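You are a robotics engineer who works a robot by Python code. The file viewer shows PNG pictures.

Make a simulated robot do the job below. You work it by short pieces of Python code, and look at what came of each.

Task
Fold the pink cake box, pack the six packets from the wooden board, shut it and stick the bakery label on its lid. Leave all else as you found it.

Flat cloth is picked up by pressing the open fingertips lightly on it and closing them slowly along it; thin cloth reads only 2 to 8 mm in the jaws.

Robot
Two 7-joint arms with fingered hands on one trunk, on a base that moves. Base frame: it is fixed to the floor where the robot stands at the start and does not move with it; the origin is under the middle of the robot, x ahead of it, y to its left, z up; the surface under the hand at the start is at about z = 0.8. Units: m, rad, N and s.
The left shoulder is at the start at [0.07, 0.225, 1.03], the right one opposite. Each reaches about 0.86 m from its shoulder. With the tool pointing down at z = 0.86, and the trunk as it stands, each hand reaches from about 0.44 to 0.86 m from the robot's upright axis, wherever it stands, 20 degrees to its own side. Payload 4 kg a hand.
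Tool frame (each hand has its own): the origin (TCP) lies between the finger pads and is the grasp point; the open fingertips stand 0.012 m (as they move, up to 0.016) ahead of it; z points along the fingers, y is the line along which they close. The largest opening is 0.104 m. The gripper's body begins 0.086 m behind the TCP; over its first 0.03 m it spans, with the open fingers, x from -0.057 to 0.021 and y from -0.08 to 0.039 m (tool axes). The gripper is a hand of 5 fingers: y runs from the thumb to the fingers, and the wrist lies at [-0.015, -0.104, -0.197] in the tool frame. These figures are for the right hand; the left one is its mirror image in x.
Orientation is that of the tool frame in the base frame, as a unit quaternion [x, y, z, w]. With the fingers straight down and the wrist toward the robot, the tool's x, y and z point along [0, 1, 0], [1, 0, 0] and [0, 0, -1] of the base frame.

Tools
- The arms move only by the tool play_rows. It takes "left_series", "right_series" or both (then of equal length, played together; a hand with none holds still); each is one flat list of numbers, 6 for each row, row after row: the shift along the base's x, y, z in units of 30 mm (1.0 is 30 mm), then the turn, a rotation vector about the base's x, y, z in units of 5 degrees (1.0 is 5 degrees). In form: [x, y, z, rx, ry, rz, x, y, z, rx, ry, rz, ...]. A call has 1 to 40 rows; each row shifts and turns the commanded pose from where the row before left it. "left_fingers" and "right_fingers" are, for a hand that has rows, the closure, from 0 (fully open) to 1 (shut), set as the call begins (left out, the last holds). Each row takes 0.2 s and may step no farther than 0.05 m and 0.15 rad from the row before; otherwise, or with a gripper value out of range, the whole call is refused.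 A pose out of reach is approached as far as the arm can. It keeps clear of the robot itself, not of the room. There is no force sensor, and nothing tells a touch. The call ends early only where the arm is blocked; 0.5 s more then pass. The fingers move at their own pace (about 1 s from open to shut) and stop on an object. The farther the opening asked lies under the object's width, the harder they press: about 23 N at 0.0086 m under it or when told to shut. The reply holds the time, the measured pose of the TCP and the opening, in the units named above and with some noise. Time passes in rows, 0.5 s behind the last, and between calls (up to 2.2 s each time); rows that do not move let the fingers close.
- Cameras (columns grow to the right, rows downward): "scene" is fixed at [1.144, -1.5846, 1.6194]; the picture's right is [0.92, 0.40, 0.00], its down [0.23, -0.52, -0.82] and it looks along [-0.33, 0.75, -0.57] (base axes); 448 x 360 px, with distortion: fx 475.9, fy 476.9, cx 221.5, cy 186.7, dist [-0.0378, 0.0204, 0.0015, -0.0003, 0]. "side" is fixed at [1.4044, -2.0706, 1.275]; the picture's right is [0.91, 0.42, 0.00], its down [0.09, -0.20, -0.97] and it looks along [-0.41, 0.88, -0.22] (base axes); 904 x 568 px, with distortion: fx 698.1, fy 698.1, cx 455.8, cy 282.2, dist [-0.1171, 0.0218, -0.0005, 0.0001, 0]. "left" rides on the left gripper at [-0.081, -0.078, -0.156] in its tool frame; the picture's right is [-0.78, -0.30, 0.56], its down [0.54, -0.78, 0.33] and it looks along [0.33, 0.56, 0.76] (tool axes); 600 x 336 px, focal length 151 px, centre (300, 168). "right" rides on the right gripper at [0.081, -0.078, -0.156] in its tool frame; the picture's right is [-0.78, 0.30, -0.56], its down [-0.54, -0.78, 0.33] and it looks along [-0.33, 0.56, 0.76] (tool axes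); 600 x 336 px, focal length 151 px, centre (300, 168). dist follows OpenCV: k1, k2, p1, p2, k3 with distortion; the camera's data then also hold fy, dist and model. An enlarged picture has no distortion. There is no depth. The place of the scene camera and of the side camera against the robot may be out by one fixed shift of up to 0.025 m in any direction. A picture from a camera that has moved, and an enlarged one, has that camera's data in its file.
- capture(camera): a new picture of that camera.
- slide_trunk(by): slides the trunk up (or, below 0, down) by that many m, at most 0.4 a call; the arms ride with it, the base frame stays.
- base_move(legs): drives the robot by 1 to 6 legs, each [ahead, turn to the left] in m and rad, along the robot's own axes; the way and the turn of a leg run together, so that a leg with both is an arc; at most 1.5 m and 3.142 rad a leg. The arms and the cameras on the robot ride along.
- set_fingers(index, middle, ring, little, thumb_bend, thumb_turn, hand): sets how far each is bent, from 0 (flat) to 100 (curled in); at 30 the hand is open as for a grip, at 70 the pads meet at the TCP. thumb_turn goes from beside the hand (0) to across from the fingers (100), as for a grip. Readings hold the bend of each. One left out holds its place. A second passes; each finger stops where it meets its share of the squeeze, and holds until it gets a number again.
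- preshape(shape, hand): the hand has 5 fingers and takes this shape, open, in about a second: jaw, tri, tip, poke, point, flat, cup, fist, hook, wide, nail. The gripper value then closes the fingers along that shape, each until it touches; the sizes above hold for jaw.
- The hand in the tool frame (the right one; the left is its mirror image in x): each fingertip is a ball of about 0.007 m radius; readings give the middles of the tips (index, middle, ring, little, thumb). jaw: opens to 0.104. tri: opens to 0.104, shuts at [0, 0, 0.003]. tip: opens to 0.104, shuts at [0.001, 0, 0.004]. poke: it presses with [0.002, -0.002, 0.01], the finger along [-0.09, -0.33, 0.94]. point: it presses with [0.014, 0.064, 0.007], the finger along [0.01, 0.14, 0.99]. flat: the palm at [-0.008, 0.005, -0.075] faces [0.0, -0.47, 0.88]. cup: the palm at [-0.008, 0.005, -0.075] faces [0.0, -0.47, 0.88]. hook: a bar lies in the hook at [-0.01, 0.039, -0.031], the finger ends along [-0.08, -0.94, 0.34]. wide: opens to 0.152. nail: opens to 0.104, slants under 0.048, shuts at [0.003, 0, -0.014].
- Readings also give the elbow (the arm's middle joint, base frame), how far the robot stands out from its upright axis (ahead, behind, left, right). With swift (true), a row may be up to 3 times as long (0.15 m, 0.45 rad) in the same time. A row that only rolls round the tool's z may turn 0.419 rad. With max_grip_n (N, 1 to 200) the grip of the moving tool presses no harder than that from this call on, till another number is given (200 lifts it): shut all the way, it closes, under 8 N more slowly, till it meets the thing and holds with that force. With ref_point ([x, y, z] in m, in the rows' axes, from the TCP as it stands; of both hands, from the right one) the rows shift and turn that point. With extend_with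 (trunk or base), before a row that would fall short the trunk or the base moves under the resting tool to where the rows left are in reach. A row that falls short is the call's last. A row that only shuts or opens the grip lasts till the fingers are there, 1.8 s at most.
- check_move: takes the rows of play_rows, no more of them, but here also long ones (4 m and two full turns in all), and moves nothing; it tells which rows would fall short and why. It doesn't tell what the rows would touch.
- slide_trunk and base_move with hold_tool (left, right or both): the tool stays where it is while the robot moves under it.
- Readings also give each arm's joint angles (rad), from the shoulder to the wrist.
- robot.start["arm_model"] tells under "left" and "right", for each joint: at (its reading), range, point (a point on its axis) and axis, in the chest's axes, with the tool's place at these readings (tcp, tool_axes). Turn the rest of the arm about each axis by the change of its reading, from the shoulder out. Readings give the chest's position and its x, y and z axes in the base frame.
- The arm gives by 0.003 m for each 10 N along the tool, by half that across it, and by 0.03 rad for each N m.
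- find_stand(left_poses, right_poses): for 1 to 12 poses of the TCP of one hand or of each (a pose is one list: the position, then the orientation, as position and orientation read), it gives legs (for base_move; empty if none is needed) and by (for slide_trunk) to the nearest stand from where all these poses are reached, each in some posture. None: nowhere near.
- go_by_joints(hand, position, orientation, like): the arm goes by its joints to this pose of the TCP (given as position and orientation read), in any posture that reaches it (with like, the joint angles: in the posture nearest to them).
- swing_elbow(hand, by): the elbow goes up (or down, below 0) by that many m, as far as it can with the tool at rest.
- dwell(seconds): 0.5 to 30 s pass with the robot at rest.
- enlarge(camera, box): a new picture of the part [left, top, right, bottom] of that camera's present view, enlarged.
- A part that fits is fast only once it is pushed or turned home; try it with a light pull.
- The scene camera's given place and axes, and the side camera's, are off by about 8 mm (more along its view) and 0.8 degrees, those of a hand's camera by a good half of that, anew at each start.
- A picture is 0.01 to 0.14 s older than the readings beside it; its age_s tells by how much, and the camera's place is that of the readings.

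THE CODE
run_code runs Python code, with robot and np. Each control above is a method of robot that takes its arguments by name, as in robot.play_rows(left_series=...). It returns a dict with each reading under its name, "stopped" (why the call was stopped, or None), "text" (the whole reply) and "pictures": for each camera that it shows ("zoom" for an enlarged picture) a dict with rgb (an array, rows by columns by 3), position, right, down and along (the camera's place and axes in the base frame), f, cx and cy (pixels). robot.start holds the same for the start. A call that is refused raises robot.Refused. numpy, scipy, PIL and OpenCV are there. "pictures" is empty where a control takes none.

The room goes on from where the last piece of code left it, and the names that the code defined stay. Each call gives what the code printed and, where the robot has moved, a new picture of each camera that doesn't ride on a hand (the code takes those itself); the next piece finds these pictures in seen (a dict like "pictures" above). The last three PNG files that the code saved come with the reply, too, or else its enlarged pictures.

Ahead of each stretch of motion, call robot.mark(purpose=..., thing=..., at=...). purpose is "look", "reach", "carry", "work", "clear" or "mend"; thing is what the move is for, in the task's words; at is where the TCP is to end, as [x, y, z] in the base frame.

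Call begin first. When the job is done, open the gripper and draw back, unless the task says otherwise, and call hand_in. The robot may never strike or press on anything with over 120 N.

Request:
begin()

```text
The code runs in /workdir/runs/start0.
t: 0.0
left_position: [0.6073, -0.0595, 1.0687]
left_orientation: [0.707, 0.708, 0.0, 0.0]
left_gripper_width: 0.1038
left_shape: jaw
left_bend: [30.0, 30.0, 30.0, 30.0, 30.0, 97.0]
left_fingertips: [[-0.0062, 0.0584, 0.0026], [0.011, 0.0582, 0.0043], [0.0283, 0.0602, -0.0004], [0.0434, 0.0561, -0.0205], [0.0005, -0.0589, 0.0022]]
left_joint angles: [1.529, -0.278, -0.515, 1.127, 0.255, -2.009, 0.646]
left_elbow: [0.387, 0.1226, 1.0325]
right_position: [0.3646, -0.4615, 1.0959]
right_orientation: [0.707, 0.708, 0.001, -0.001]
right_gripper_width: 0.1038
right_shape: jaw
right_bend: [30.0, 30.0, 30.0, 30.0, 30.0, 97.0]
right_fingertips: [[0.0056, 0.0583, 0.0028], [-0.0108, 0.0589, 0.0045], [-0.0285, 0.0584, 0.0008], [-0.0432, 0.0567, -0.0193], [0.0003, -0.0592, 0.0009]]
right_joint angles: [0.714, 2.072, -0.175, 1.876, 2.032, -1.344, 0.188]
right_elbow: [-0.0177, -0.5172, 1.1599]
trunk travel left (down, up): [-0.525, 0.415]
robot x, y, heading: [0.0016, 0.0019, -0.005]
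stands out: [0.684, 0.27, 0.308, 0.588]
chest position: [-0.0005, -0.001, 1.0296]
chest axes: [[1.0, 0.0, -0.0001], [0.0, 1.0, 0.0002], [0.0001, -0.0002, 1.0]]
at 0 s; pictures: scene, side
```

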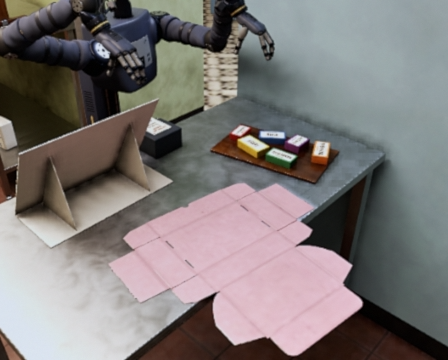

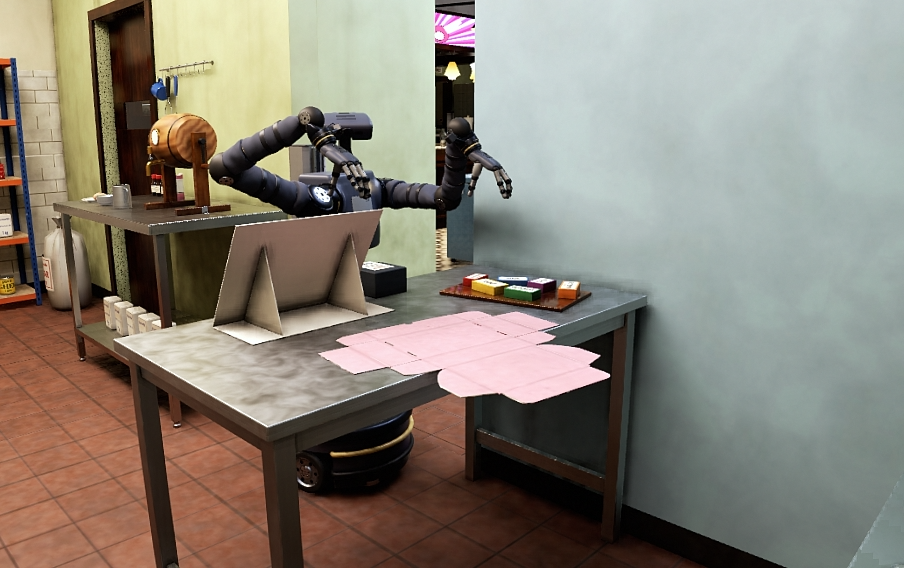

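```python
import numpy as np, cv2
from PIL import Image
print(robot.start.keys())
print(robot.start['arm_model'])
for k,v in robot.start['pictures'].items():
    print(k,{a:b for a,b in v.items() if a!='rgb'})
L=robot.capture(camera='left'); R=robot.capture(camera='right')
print(L['text'])
for n,c in (('left',L),('right',R)):
    p=c['pictures'][n]
    print({a:b for a,b in p.items() if a!='rgb'})
    Image.fromarray(p['rgb']).resize((1200,672),Image.LANCZOS).save(n+'.png')
```

```text
dict_keys(['stopped', 'text', 't', 'left_position', 'left_orientation', 'left_gripper_width', 'left_shape', 'left_bend', 'left_fingertips', 'left_joint angles', 'left_elbow', 'right_position', 'right_orientation', 'right_gripper_width', 'right_shape', 'right_bend', 'right_fingertips', 'right_joint angles', 'right_elbow', 'trunk travel left (down, up)', 'robot x, y, heading', 'stands out', 'chest position', 'chest axes', 'pictures', 'arm_model'])
{'left': {'at': [1.52961, -0.27733, -0.51417, 1.12818, 0.25517, -2.00975, 0.64577], 'range': [[-1.15192, 2.96706], [-0.40143, 2.56563], [-2.56563, 2.56563], [0.03491, 2.51327], [-2.86234, 2.86234], [-2.00713, 2.00713], [-3.00197, 3.00197]], 'point': [[0.0699, 0.1552, 0.0], [0.0699, 0.2252, 0.0], [0.165, 0.1981, -0.0039], [0.385, 0.1254, 0.0046], [0.4352, 0.0705, 0.0732], [0.5031, -0.0443, 0.2364], [0.5362, -0.0443, 0.1925]], 'axis': [[0.0, -1.0, 0.0002], [0.041, 0.0002, 0.9992], [-0.961, 0.2738, 0.0393], [-0.2584, -0.8375, -0.4815], [-0.3222, 0.5446, -0.7743], [-0.4799, -0.7991, -0.3622], [-0.6017, -0.0007, 0.7987]], 'slides': [False, False, False, False, False, False, False], 'tcp': [0.6075, -0.0592, 0.0391], 'tool_axes': [[-0.001, 1.0, 0.0002], [1.0, 0.001, -0.0001], [-0.0001, 0.0002, -1.0]]}, 'right': {'at': [0.71436, 2.07258, -0.17453, 1.87588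, 2.03191, -1.34425, 0.18937], 'range': [[-1.15192, 2.96706], [-0.40143, 2.56563], [-2.56563, 2.56563], [0.03491, 2.51327], [-2.86234, 2.86234], [-2.00713, 2.00713], [-3.00197, 3.00197]], 'point': [[0.0699, -0.1548, 0.0001], [0.0699, -0.2248, 0.0001], [0.0387, -0.3115, 0.0361], [-0.0173, -0.5157, 0.1307], [0.071, -0.5147, 0.1802], [0.2606, -0.476, 0.2638], [0.2937, -0.4759, 0.2199]], 'axis': [[0.0, -1.0, 0.0002], [-0.7554, -0.0002, -0.6553], [-0.3151, -0.8767, 0.3635], [-0.4347, 0.4738, 0.7659], [0.8994, 0.1838, 0.3967], [0.1511, -0.9821, 0.1125], [0.6018, 0.0011, -0.7987]], 'slides': [False, False, False, False, False, False, False], 'tcp': [0.365, -0.4607, 0.0666], 'tool_axes': [[-0.0008, 1.0, 0.0008], [1.0, 0.0008, -0.0001], [-0.0001, 0.0008, -1.0]]}}
scene {'position': array([ 1.144 , -1.5846,  1.6194]), 'right': array([0.9164, 0.4004, 0.    ]), 'down': array([ 0.2286, -0.5231, -0.821 ]), 'along': array([-0.3287,  0.7524, -0.5709]), 'f': 475.9, 'cx': 221.5, 'cy': 186.7, 'fy': 476.9, 'dist': array([-0.0378,  0.0204,  0.0015, -0.0003,  0.    ]), 'model': 'radial', 'age_s': 0.042}
right {'position': array([ 0.2869, -0.3812,  1.2523]), 'right': array([ 0.2969, -0.7765,  0.5558]), 'down': array([-0.7771, -0.5347, -0.332 ]), 'along': array([ 0.555 , -0.3334, -0.7621]), 'f': 150.7, 'cx': 300.0, 'cy': 168.0, 'age_s': 0.027}
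left {'position': array([ 0.5312, -0.1404,  1.2249]), 'right': array([-0.2949, -0.7767, -0.5567]), 'down': array([-0.7779,  0.5335, -0.3321]), 'along': array([ 0.5549,  0.335 , -0.7614]), 'f': 150.7, 'cx': 300.0, 'cy': 168.0, 'age_s': 0.019}
side {'position': array([ 1.4044, -2.0706,  1.275 ]), 'right': array([0.9075, 0.42  , 0.    ]), 'down': array([ 0.0937, -0.2025, -0.9748]), 'along': array([-0.4094,  0.8846, -0.2231]), 'f': 698.1, 'cx': 455.8, 'cy': 282.2, 'fy': 698.1, 'dist': array([-1.171e-01,  2.180e-02, -5.000e-04,  1.000e-04,  0.000e+00]), 'model': 'radial', 'age_s': 0.053}
taken
{'position': array([ 0.5312, -0.1404,  1.2249]), 'right': array([-0.2949, -0.7767, -0.5567]), 'down': array([-0.7779,  0.5335, -0.3321]), 'along': array([ 0.5549,  0.335 , -0.7614]), 'f': 150.7, 'cx': 300.0, 'cy': 168.0, 'age_s': 0.019}
{'position': array([ 0.2869, -0.3812,  1.2523]), 'right': array([ 0.2969, -0.7765,  0.5558]), 'down': array([-0.7771, -0.5347, -0.332 ]), 'along': array([ 0.555 , -0.3334, -0.7621]), 'f': 150.7, 'cx': 300.0, 'cy': 168.0, 'age_s': 0.027}
at 0 s; pictures: left.png, right.png
```

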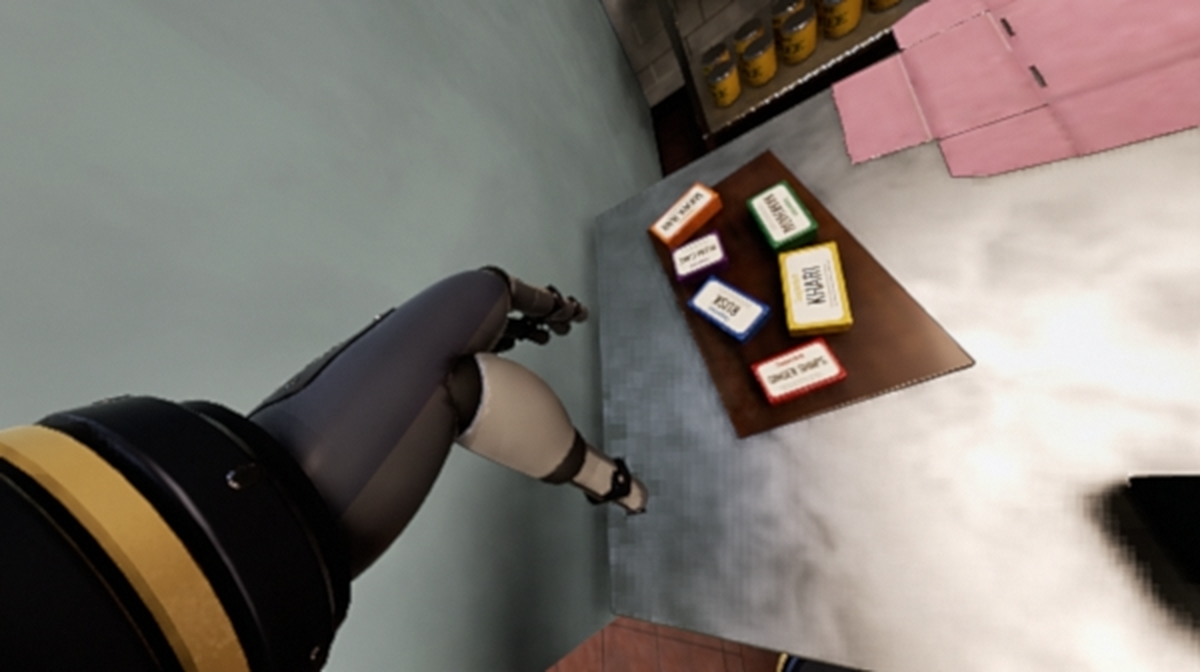

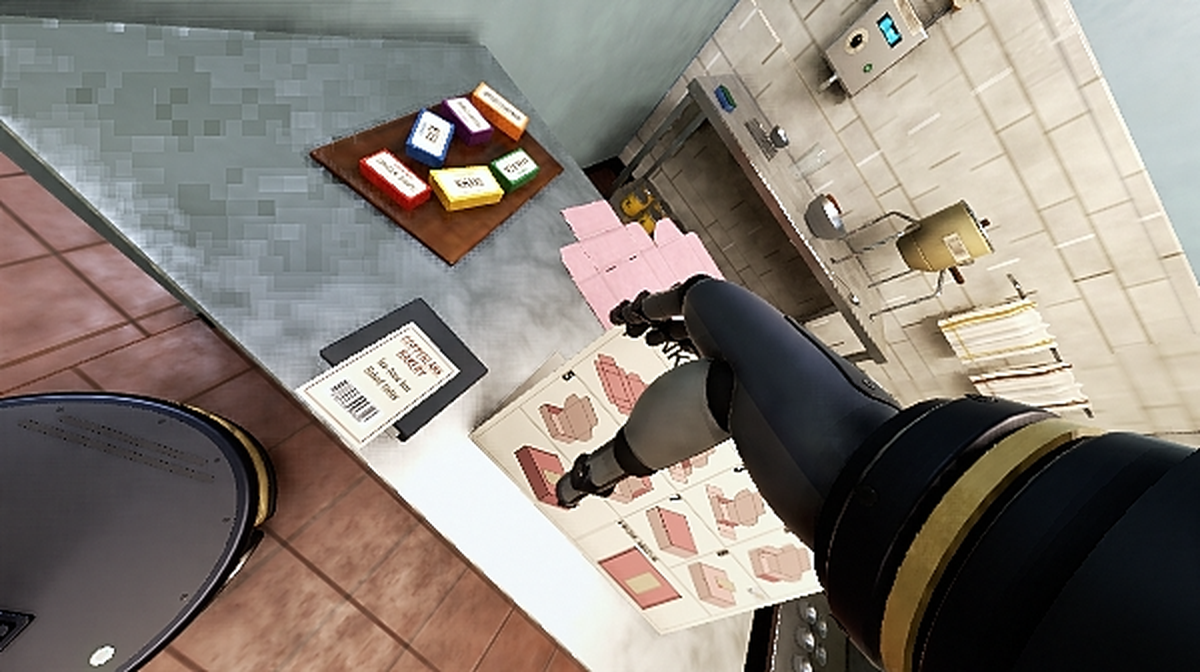

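```python
def zoom(cam,box,name=None):
    r=robot.enlarge(camera=cam,box=box)
    p=r['pictures']['zoom']
    if name: Image.fromarray(p['rgb']).save(name+'.png')
    return p
z1=zoom('right',[230,150,430,330],'z1'); print(z1['rgb'].shape,{a:b for a,b in z1.items() if a!='rgb'})
z2=zoom('scene',[100,170,370,360],'z2'); print(z2['rgb'].shape,{a:b for a,b in z2.items() if a!='rgb'})
z3=zoom('side',[310,260,620,420],'z3'); print(z3['rgb'].shape)
```

```text
(336, 600, 3) {'position': array([ 0.2869, -0.3812,  1.2523]), 'right': array([ 0.2969, -0.7765,  0.5558]), 'down': array([-0.7771, -0.5347, -0.332 ]), 'along': array([ 0.555 , -0.3334, -0.7621]), 'f': 281.2, 'cx': 244.0, 'cy': 33.6, 'age_s': 0.027}
(358, 448, 3) {'position': array([ 1.144 , -1.5846,  1.6194]), 'right': array([0.9164, 0.4004, 0.    ]), 'down': array([ 0.2286, -0.5231, -0.821 ]), 'along': array([-0.3287,  0.7524, -0.5709]), 'f': 784.7, 'cx': 201.3, 'cy': 49.6, 'age_s': 0.042}
(571, 904, 3)
at 0 s; pictures: z1.png, z2.png, z3.png
```

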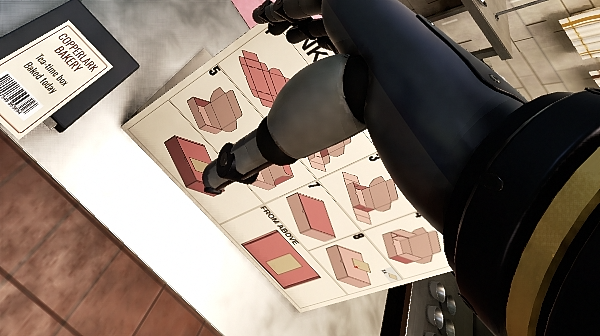

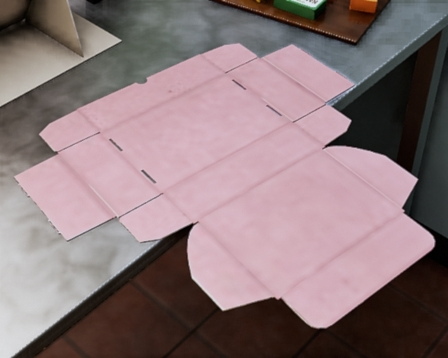

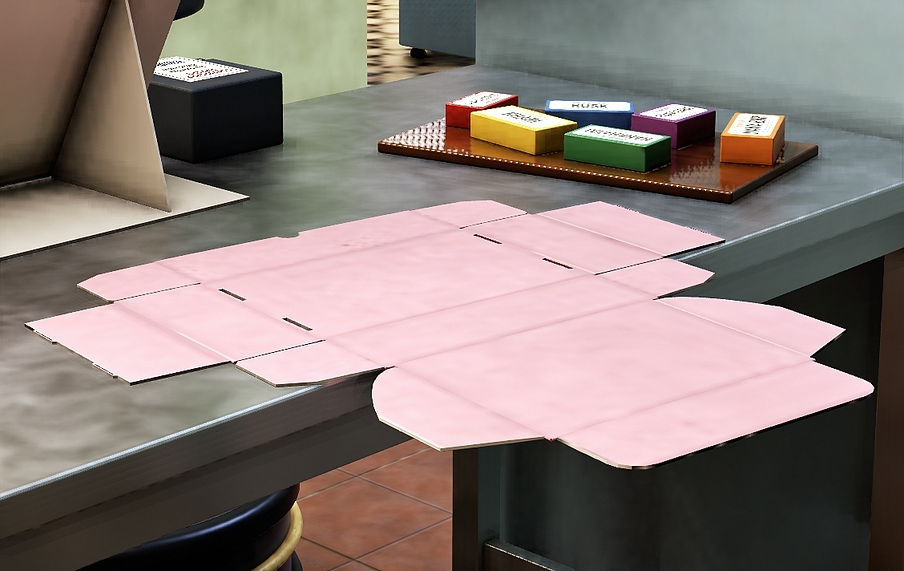

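```python
def proj(p,P):
    P=np.asarray(P,float); d=P-p['position']
    z=d@p['along']; x=(d@p['right'])/z; y=(d@p['down'])/z
    if 'dist' in p and p.get('dist') is not None:
        k1,k2,p1,p2,k3=p['dist']; r2=x*x+y*y; f=1+k1*r2+k2*r2*r2+k3*r2**3
        x,y=x*f+2*p1*x*y+p2*(r2+2*x*x), y*f+p1*(r2+2*y*y)+2*p2*x*y
    return np.stack([p['f']*x+p['cx'],p.get('fy',p['f'])*y+p['cy']],-1)
def ray(p,uv):
    u,v=uv
    x=(u-p['cx'])/p['f']; y=(v-p['cy'])/p.get('fy',p['f'])
    if 'dist' in p and p.get('dist') is not None:
        q=cv2.undistortPoints(np.array([[[x,y]]],float),np.eye(3),np.array(p['dist']))[0,0]; x,y=q
    d=p['along']+x*p['right']+y*p['down']
    return np.array(p['position']),d/np.linalg.norm(d)
def onz(p,uv,z):
    o,d=ray(p,uv); return o+d*(z-o[2])/d[2]
def tri(*obs):
    A=np.zeros((3,3));b=np.zeros(3);rs=[]
    for p,uv in obs:
        o,d=ray(p,uv);M=np.eye(3)-np.outer(d,d);A+=M;b+=M@o;rs.append((o,M))
    X=np.linalg.solve(A,b); return X,[float(np.linalg.norm(M@(X-o))) for o,M in rs]
def rect(p,xr,yr,z,res=0.001,grid=0.05):
    # image: up = +x, left=+y
    xs=np.arange(xr[1],xr[0],-res); ys=np.arange(yr[1],yr[0],-res)
    X,Y=np.meshgrid(xs,ys,indexing='ij')
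    P=np.stack([X,Y,np.full_like(X,z)],-1)
    uv=proj(p,P).astype(np.float32)
    bad=((P-p['position'])@p['along'])<=0
    uv[bad]=-10
    im=cv2.remap(p['rgb'],uv[...,0],uv[...,1],cv2.INTER_CUBIC).copy()
    if grid:
        ov=im.copy()
        for x in np.arange(np.ceil(xr[0]/grid)*grid,xr[1],grid):
            r=int(round((xr[1]-x)/res)); cv2.line(ov,(0,r),(im.shape[1],r),(0,255,255),1); cv2.putText(im,'%.2f'%x,(2,r-2),0,0.4,(255,255,0),1);cv2.putText(ov,'%.2f'%x,(2,r-2),0,0.4,(255,255,0),1)
        for y in np.arange(np.ceil(yr[0]/grid)*grid,yr[1],grid):
            c=int(round((yr[1]-y)/res)); cv2.line(ov,(c,0),(c,im.shape[0]),(0,255,255),1); cv2.putText(im,'%.2f'%y,(c+2,12),0,0.4,(255,255,0),1);cv2.putText(ov,'%.2f'%y,(c+2,12),0,0.4,(255,255,0),1)
        im=cv2.addWeighted(im,0.7,ov,0.3,0)
    return im
def save(im,n): Image.fromarray(im).save(n+'.png')
S=robot.start['pictures']
save(rect(z2,(0.5,1.25),(-0.95,-0.1),0.8),'r1')
save(rect(z3,(0.5,1.25),(-0.95,-0.1),0.8),'r2')
save(rect(S['scene'],(0.1,1.3),(-1.2,0.4),0.8,res=0.0015,grid=0.1),'r3')
```

```text
at 0 s; pictures: r1.png, r2.png, r3.png
```

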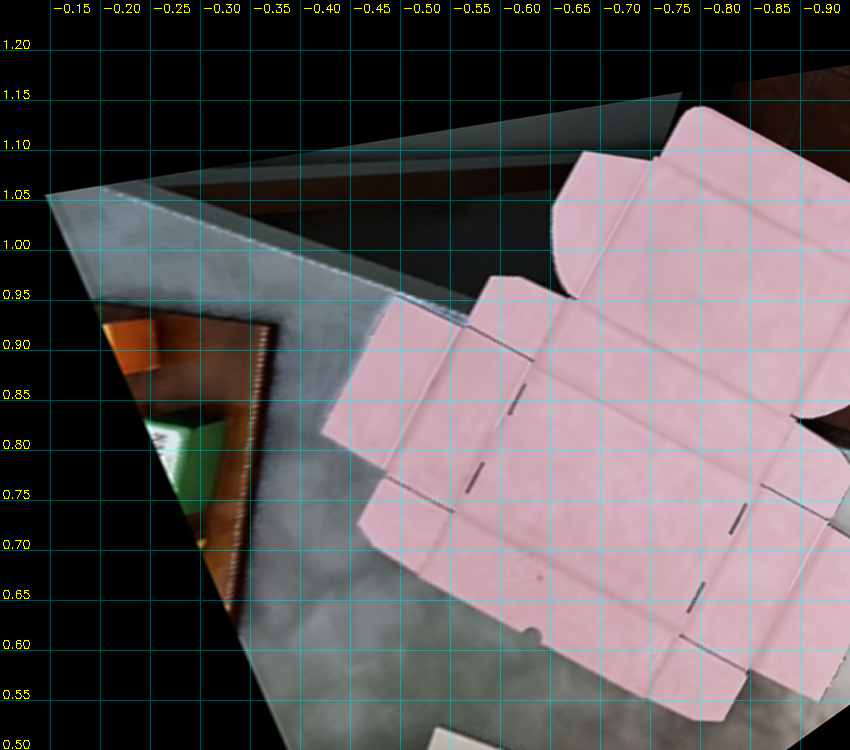

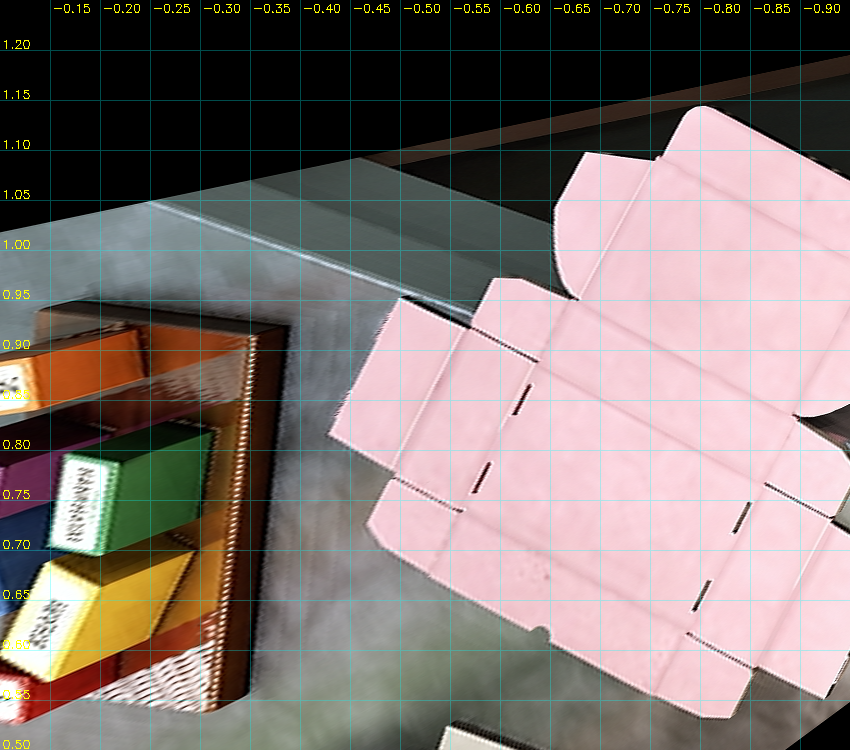

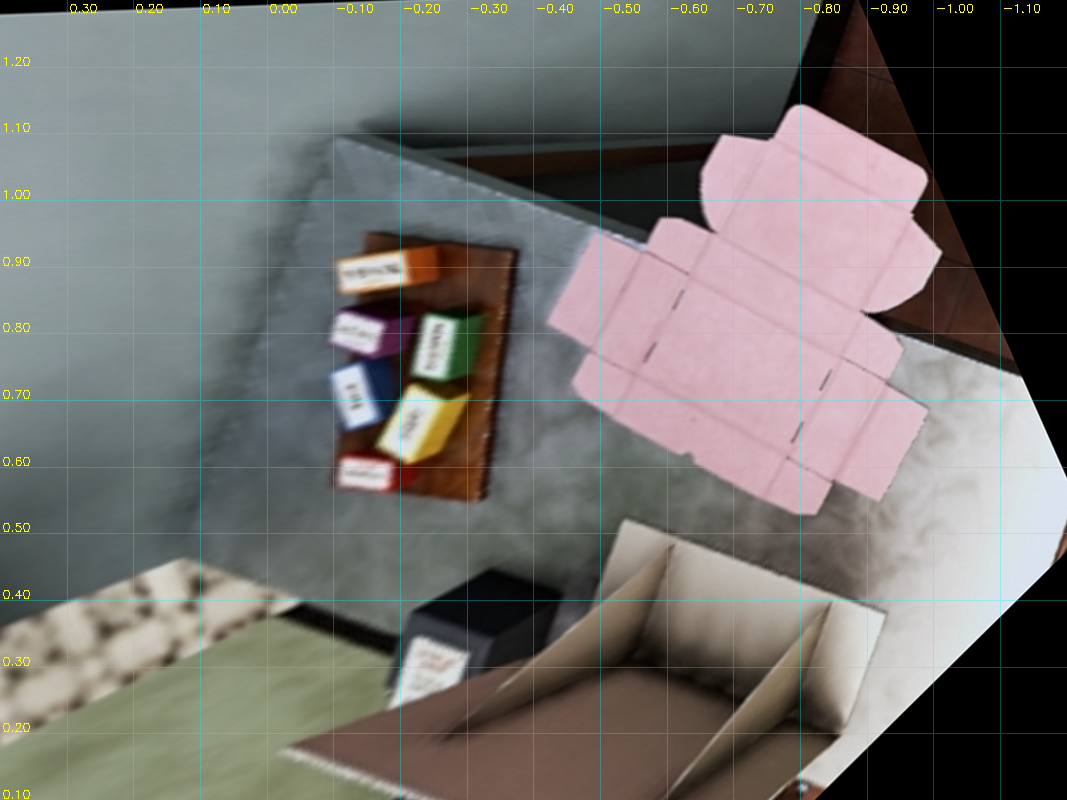

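```python
za=zoom('right',[230,160,350,260]); zb=zoom('right',[290,215,420,325])
for n,p in (('a',za),('b',zb)):
    im=Image.fromarray(p['rgb']).resize((1200,672),Image.LANCZOS).rotate(50,expand=True,resample=Image.BICUBIC); im.save('z'+n+'.png')
```

```text
at 0 s; pictures: za.png, zb.png
```

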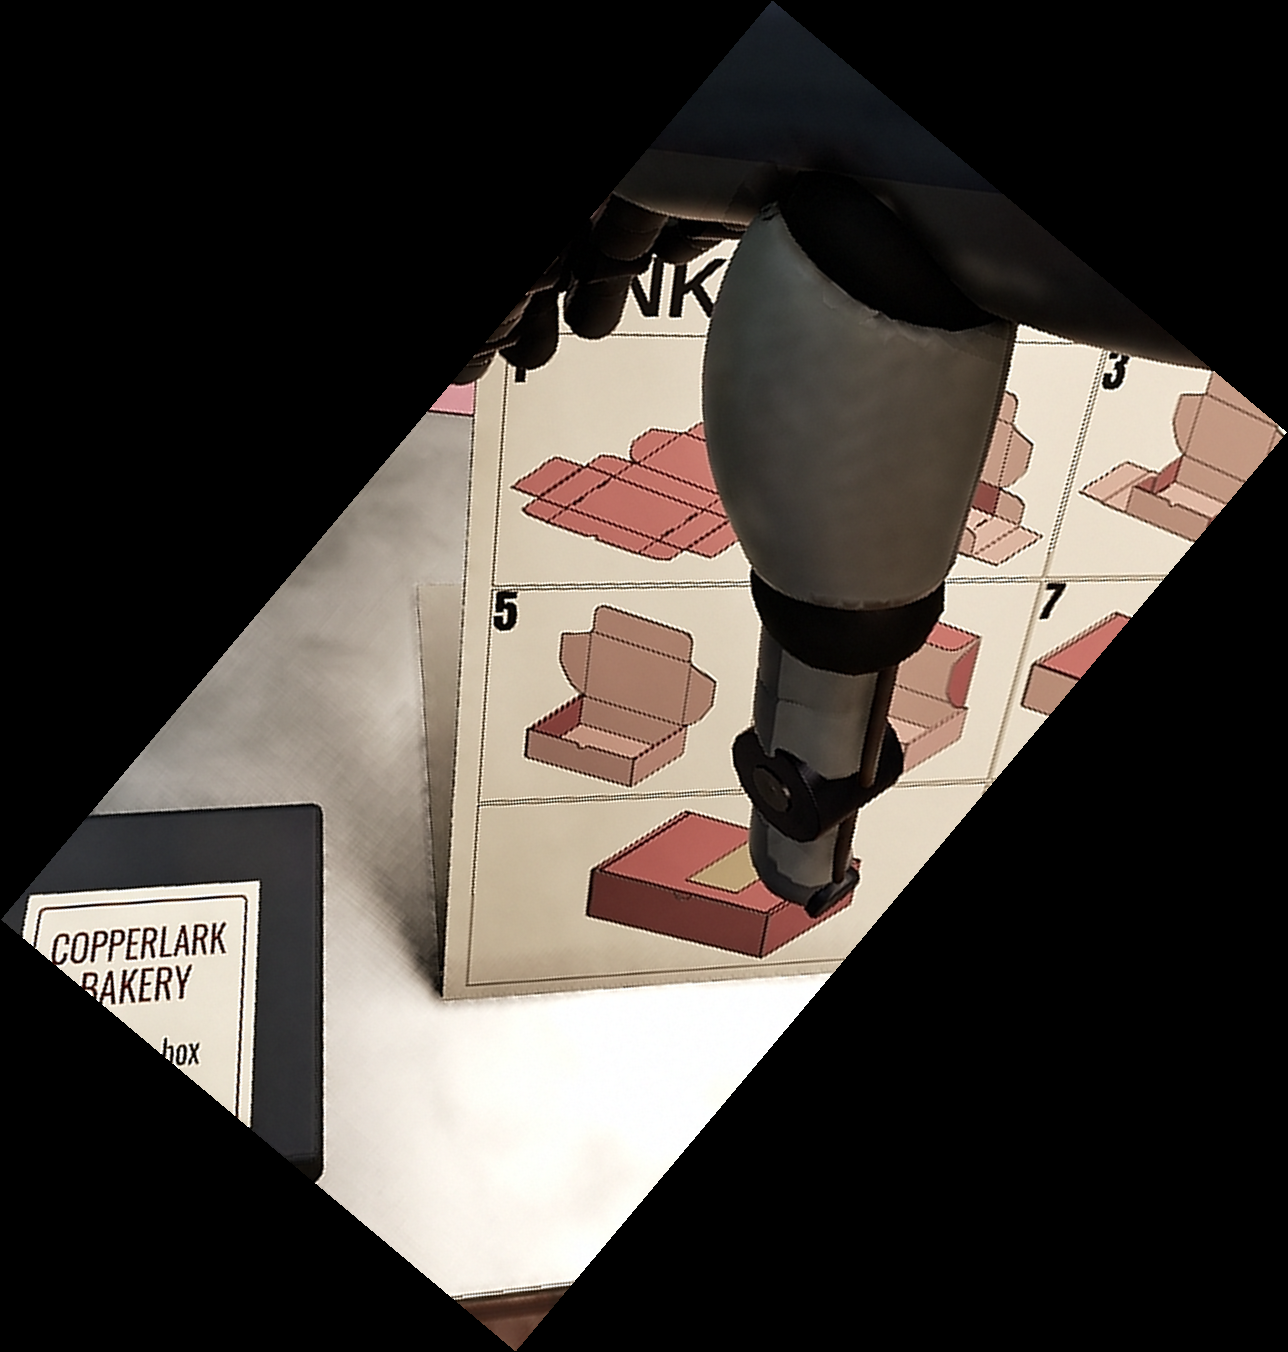

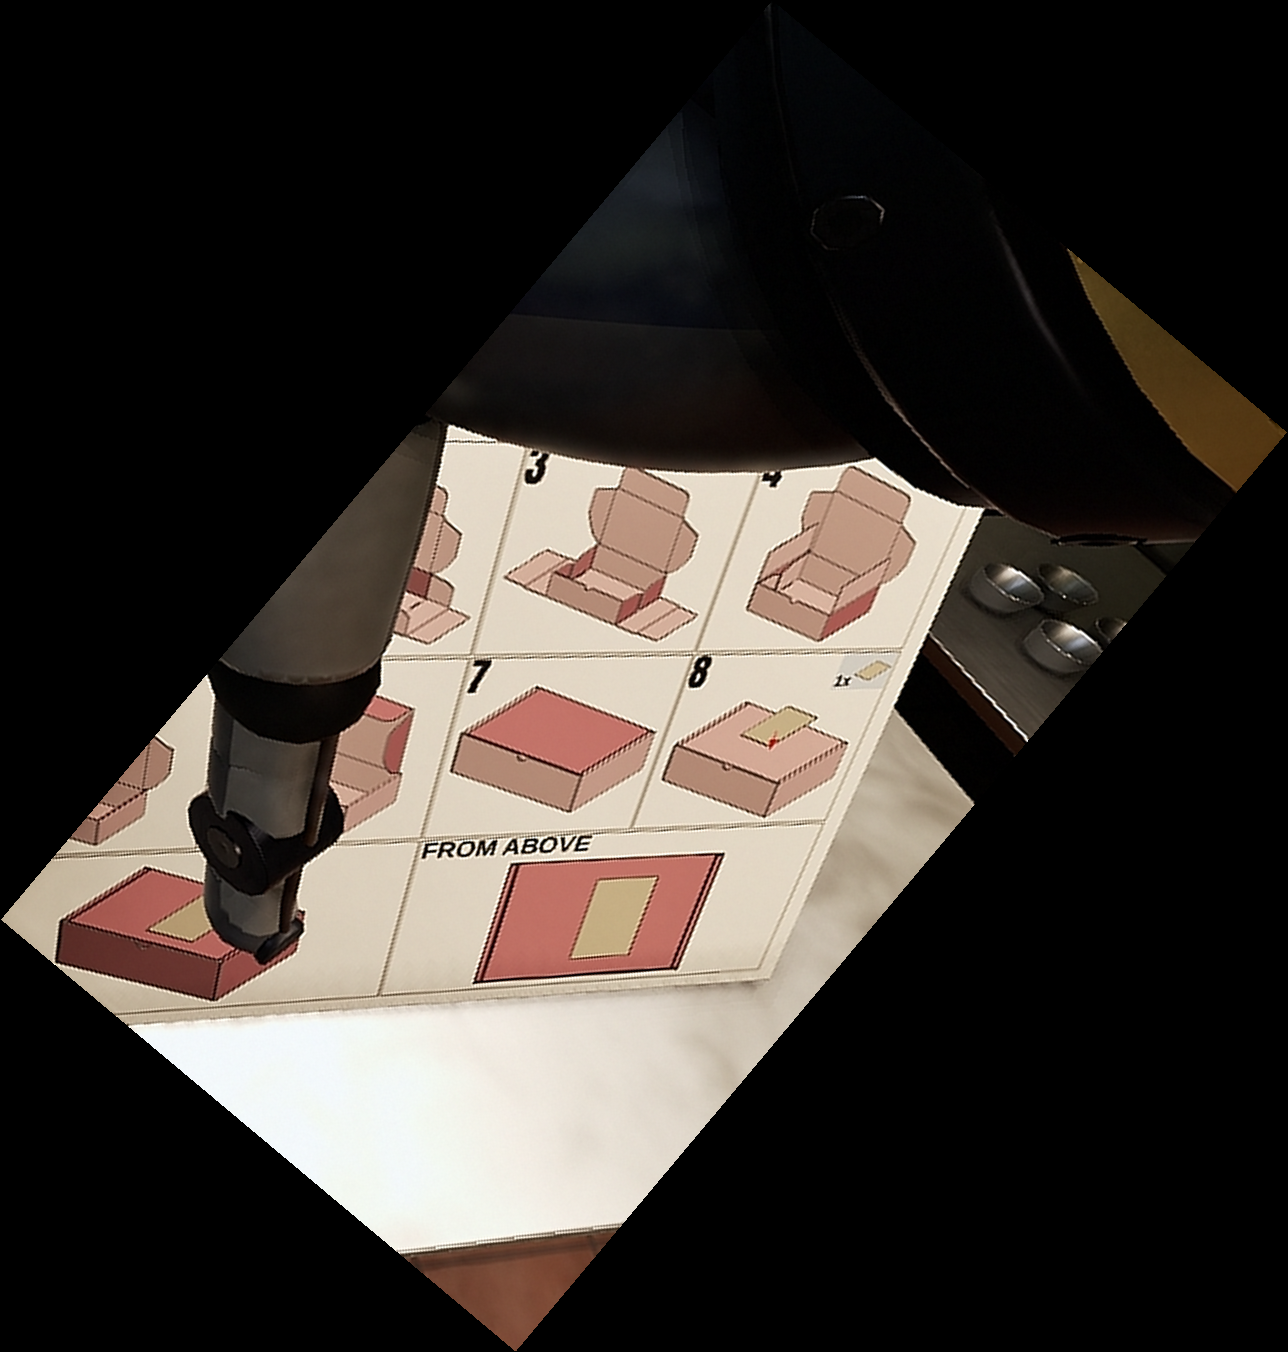

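```python
a=zoom('side',[310,315,460,410],'za'); b=zoom('side',[470,295,620,390],'zb'); c=zoom('side',[410,330,560,425],'zc')
```

```text
at 0 s; pictures: za.png, zb.png, zc.png
```

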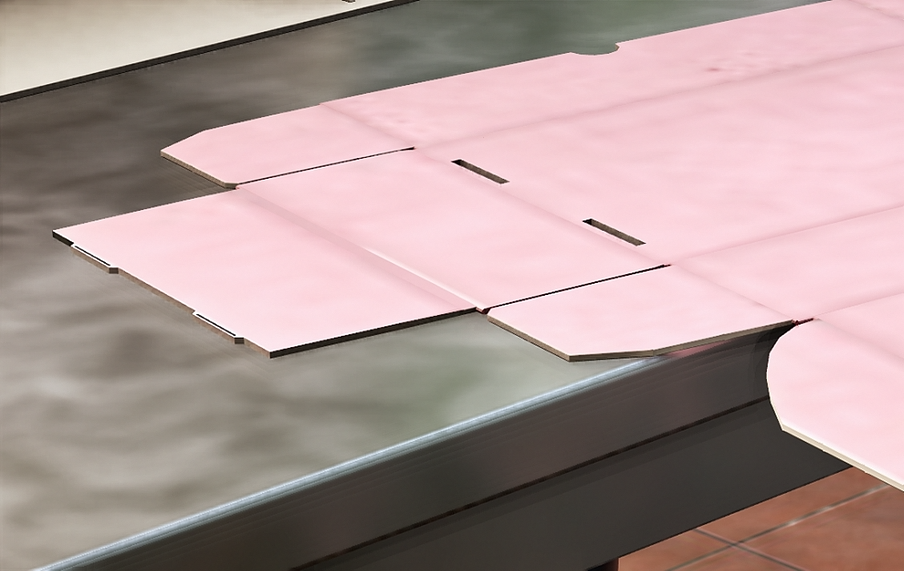

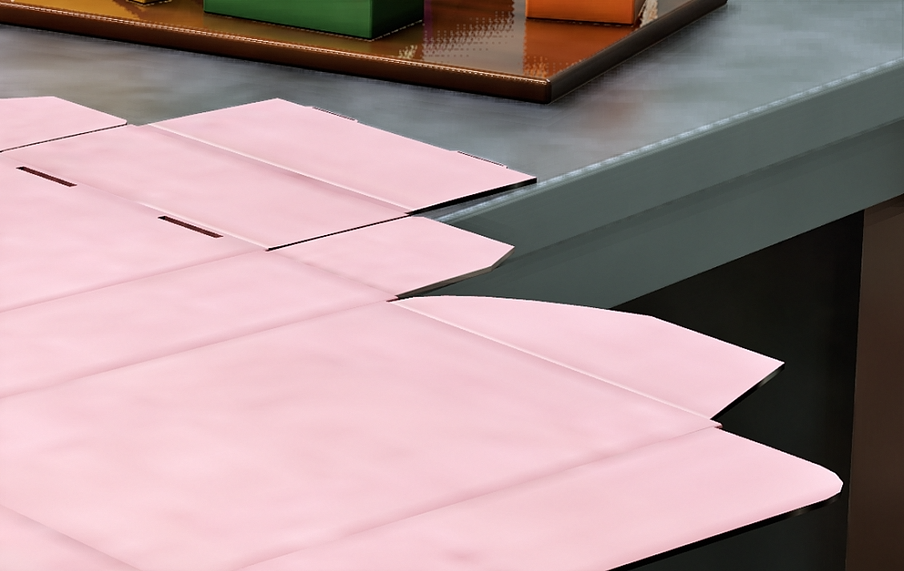

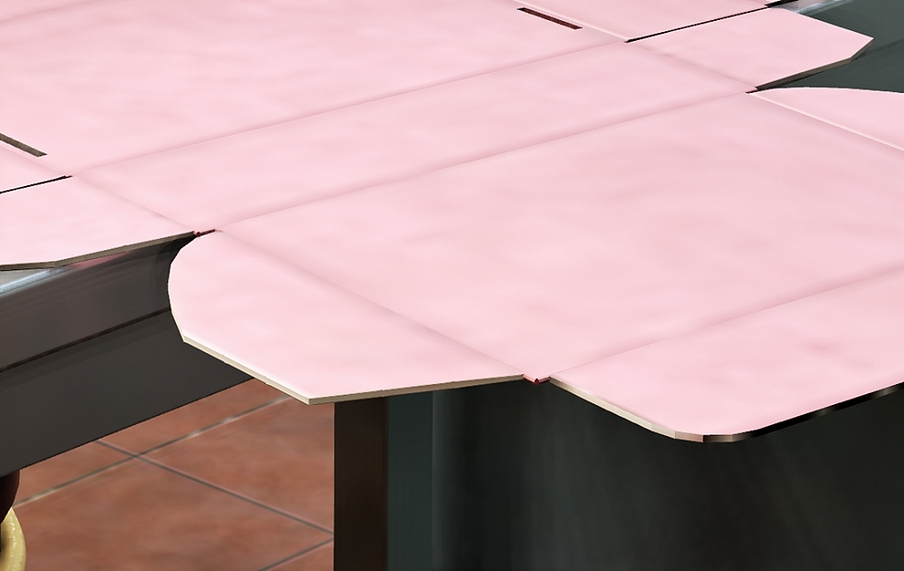

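```python
def mosaic(cam,box,step):
    ps=[]
    W,H=step
    y=box[1]
    while y<box[3]:
        x=box[0]
        while x<box[2]:
            lim=S[cam]['rgb'].shape if cam in S else (336,600)
            x1=min(x+W,lim[1]); y1=min(y+H,lim[0])
            ps.append(zoom(cam,[int(x1-W),int(y1-H),int(x1),int(y1)]))
            x+=W-6
        y+=H-6
    return ps
def rectF(ps,O,ex,ey,xr,yr,res=0.0005,grid=0.05,lab=True):
    # plane through O; image up=+ex, left=+ey
    if isinstance(ps,dict): ps=[ps]
    xs=np.arange(xr[1],xr[0],-res); ys=np.arange(yr[1],yr[0],-res)
    X,Y=np.meshgrid(xs,ys,indexing='ij')
    P=np.asarray(O)+X[...,None]*np.asarray(ex)+Y[...,None]*np.asarray(ey)
    im=np.zeros(X.shape+(3,),np.uint8)
    for p in ps:
        uv=proj(p,P).astype(np.float32); h,w=p['rgb'].shape[:2]
        ok=(((P-p['position'])@p['along'])>0)&(uv[...,0]>1)&(uv[...,0]<w-2)&(uv[...,1]>1)&(uv[...,1]<h-2)
        t=cv2.remap(p['rgb'],uv[...,0],uv[...,1],cv2.INTER_CUBIC); im[ok]=t[ok]
    if grid:
        ov=im.copy()
        for x in np.arange(np.ceil(xr[0]/grid)*grid,xr[1],grid):
            r=int(round((xr[1]-x)/res)); cv2.line(ov,(0,r),(im.shape[1],r),(0,255,255),1)
            for t in (im,ov): cv2.putText(t,'%.2f'%x,(2,r-2),0,0.4,(255,255,0),1)
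        for y in np.arange(np.ceil(yr[0]/grid)*grid,yr[1],grid):
            c=int(round((yr[1]-y)/res)); cv2.line(ov,(c,0),(c,im.shape[0]),(0,255,255),1)
            for t in (im,ov): cv2.putText(t,'%.2f'%y,(c+2,12),0,0.4,(255,255,0),1)
        im=cv2.addWeighted(im,0.75,ov,0.25,0)
    return im
msc=mosaic('scene',[100,175,368,360],(95,76)); print(len(msc))
th=np.radians(-28.3); ex=np.array([np.cos(th),np.sin(th),0]); ey=np.array([-np.sin(th),np.cos(th),0])
O=np.array([0.752,-0.707,0.8])
save(rectF(msc,O,ex,ey,(-0.18,0.42),(-0.31,0.31)),'r1')
msd=[a,b,c]+[zoom('side',[380,295,530,390])]
save(rectF(msd,O,ex,ey,(-0.18,0.42),(-0.31,0.31)),'r2')
```

```text
12
at 0 s; pictures: r1.png, r2.png
```

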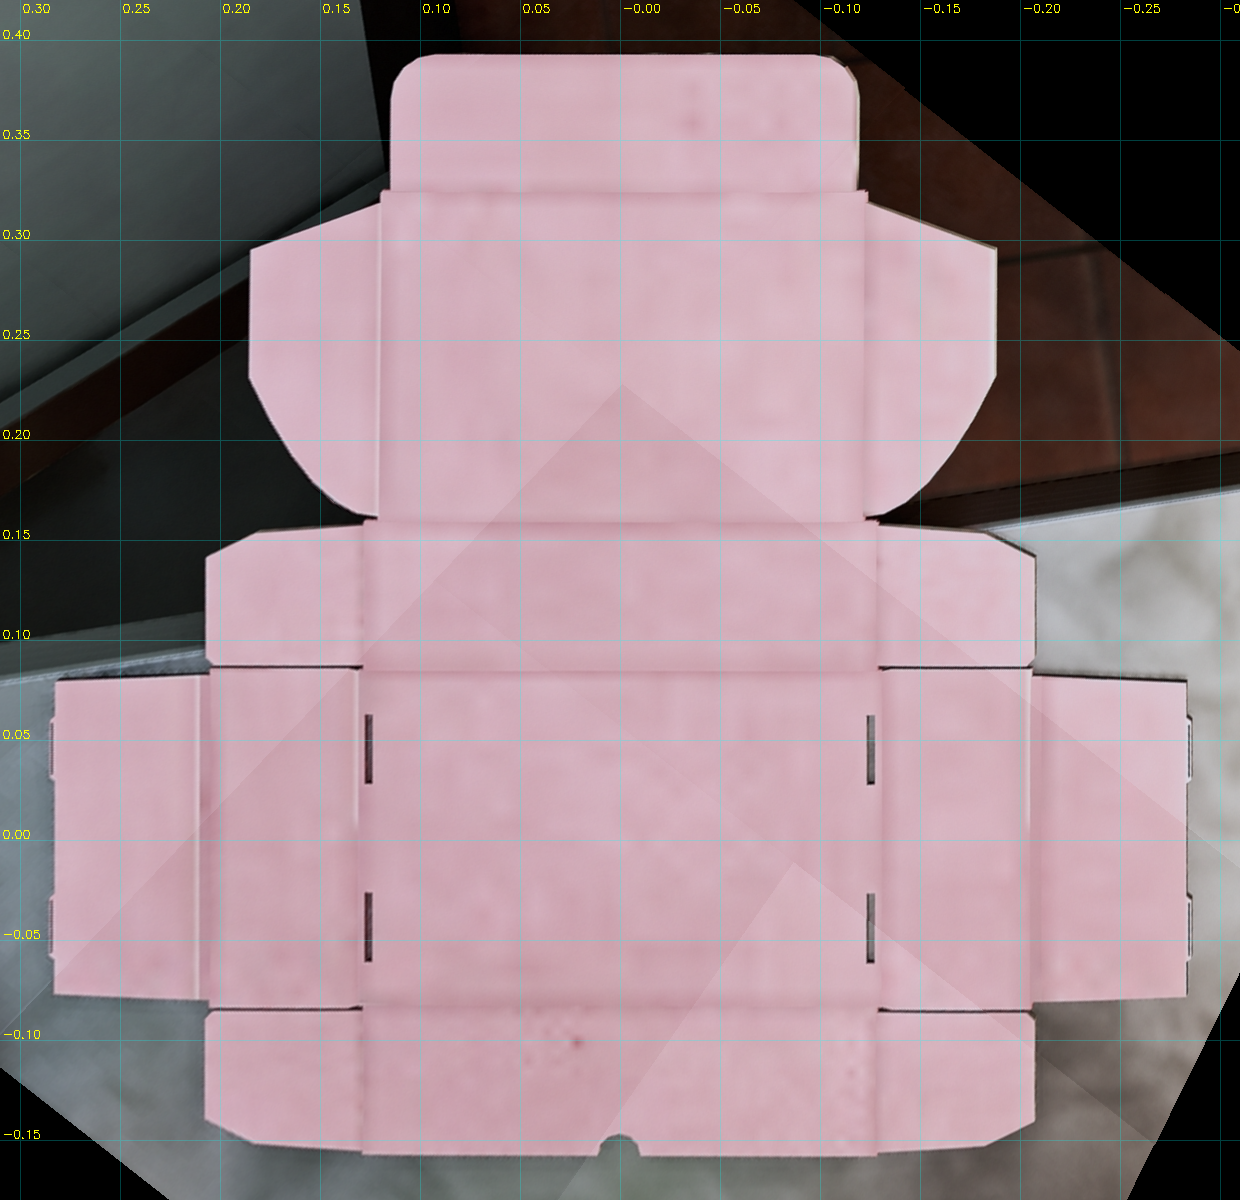

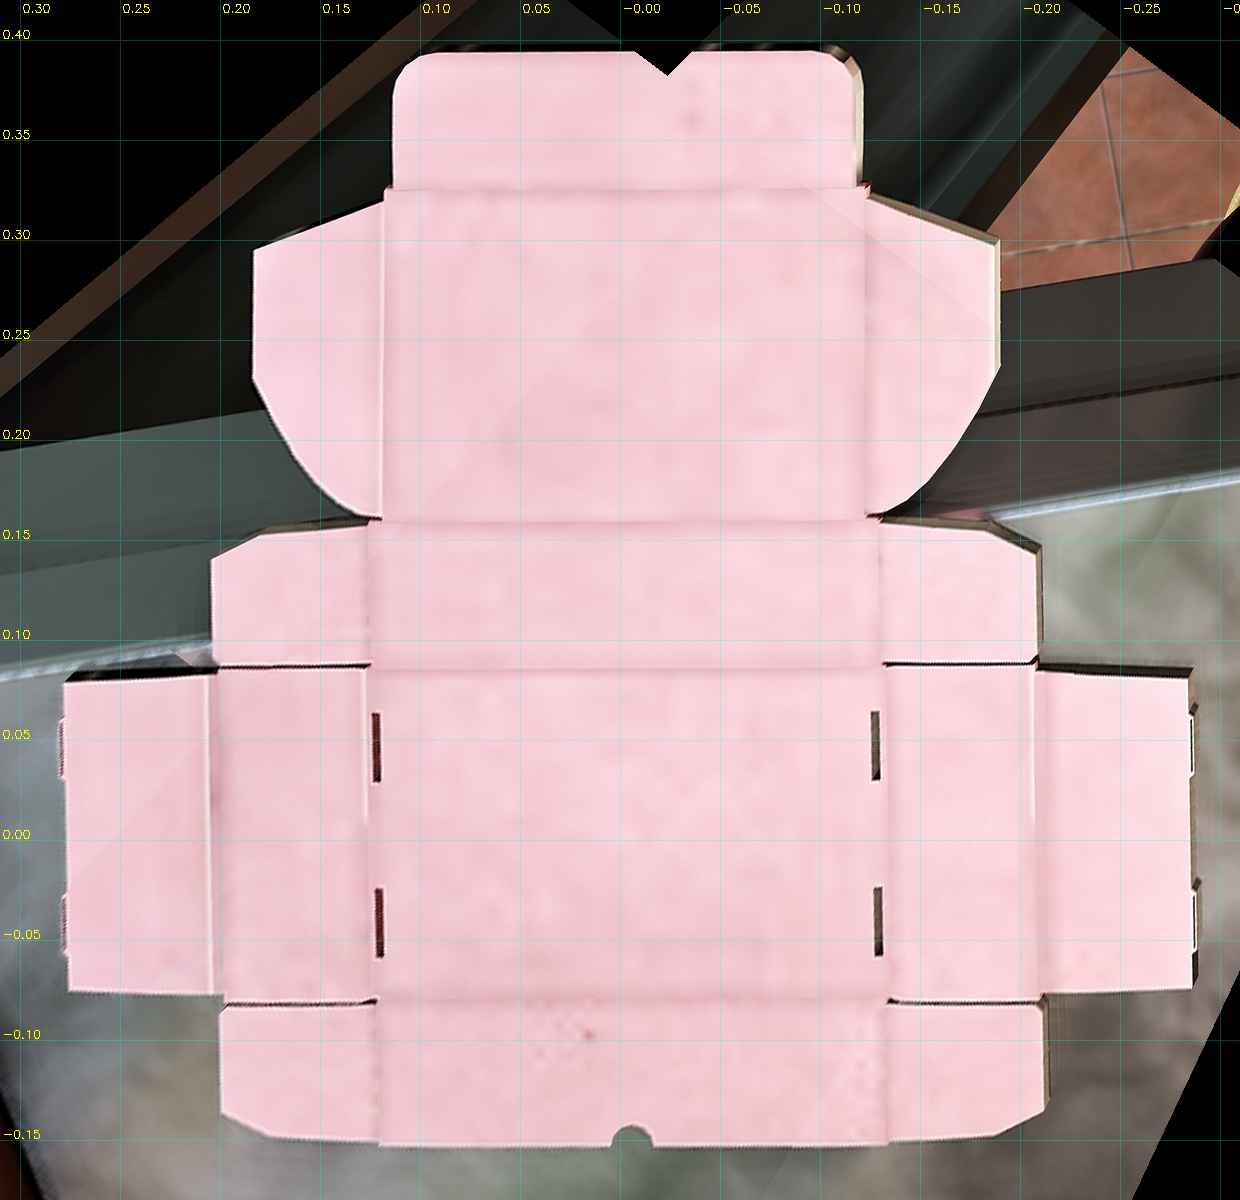

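```python
a=zoom('side',[280,95,430,210],'za'); b=zoom('side',[420,105,560,210],'zb'); c=zoom('side',[180,90,520,500],'zc')
```

```text
at 0 s; pictures: za.png, zb.png, zc.png
```

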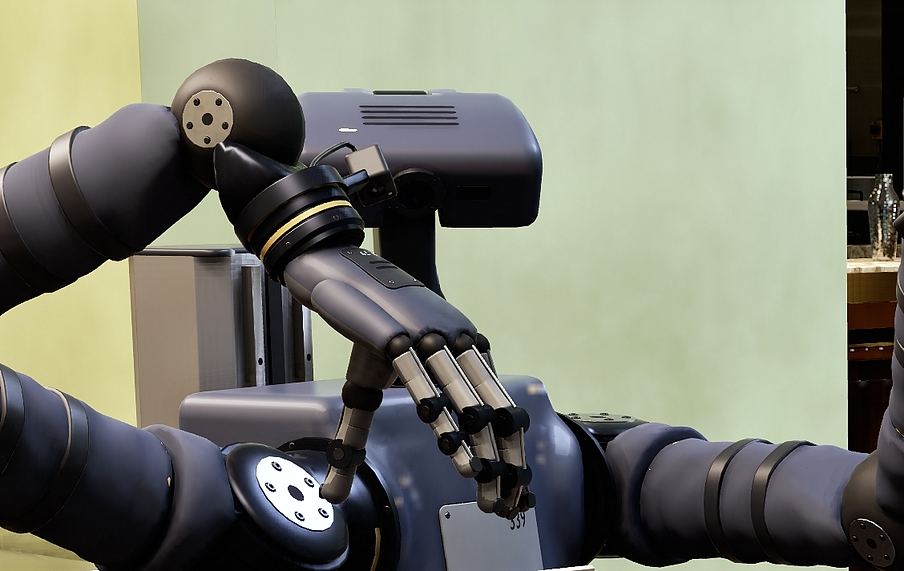

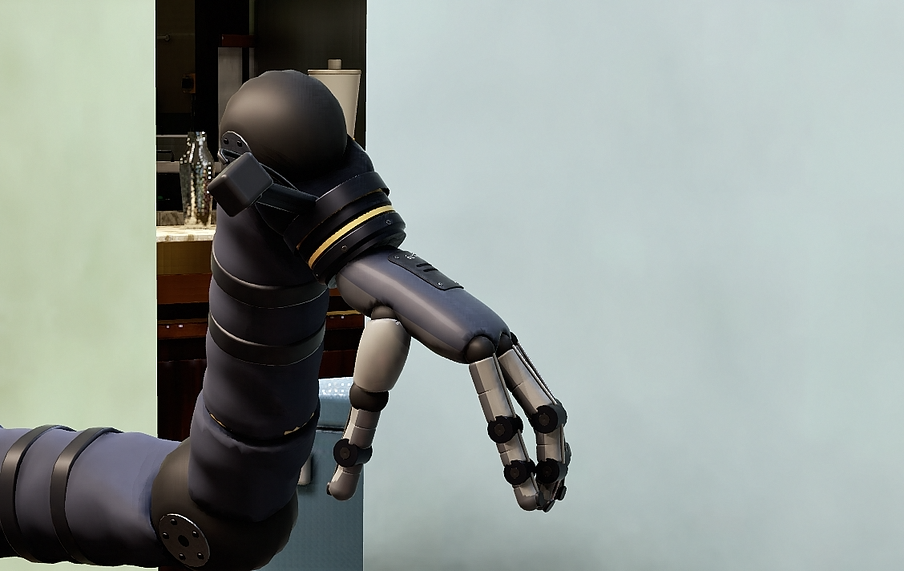

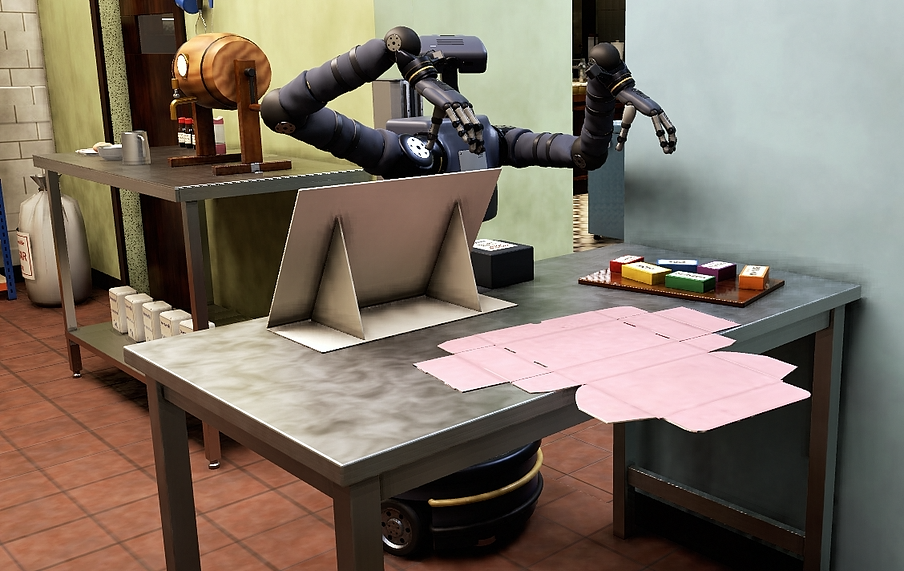

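```python
tt=np.radians(-19.2); tx=np.array([np.cos(tt),np.sin(tt),0]); ty=np.array([-np.sin(tt),np.cos(tt),0])
save(rectF([S['side']],[0,0,0],tx,ty,(-2.0,2.6),(-2.2,1.2),res=0.004,grid=0.5),'r1')
save(rectF([S['side'],S['scene']],[0,0,0.8],tx,ty,(0.2,1.45),(-1.0,0.5),res=0.00125,grid=0.1),'r2')
PR=R['pictures']['right']; PL=L['pictures']['left']
save(rectF([PR,PL],[0,0,0.8],tx,ty,(0.2,1.45),(-1.0,0.5),res=0.00125,grid=0.1),'r3')
```

```text
at 0 s; pictures: r1.png, r2.png, r3.png
```

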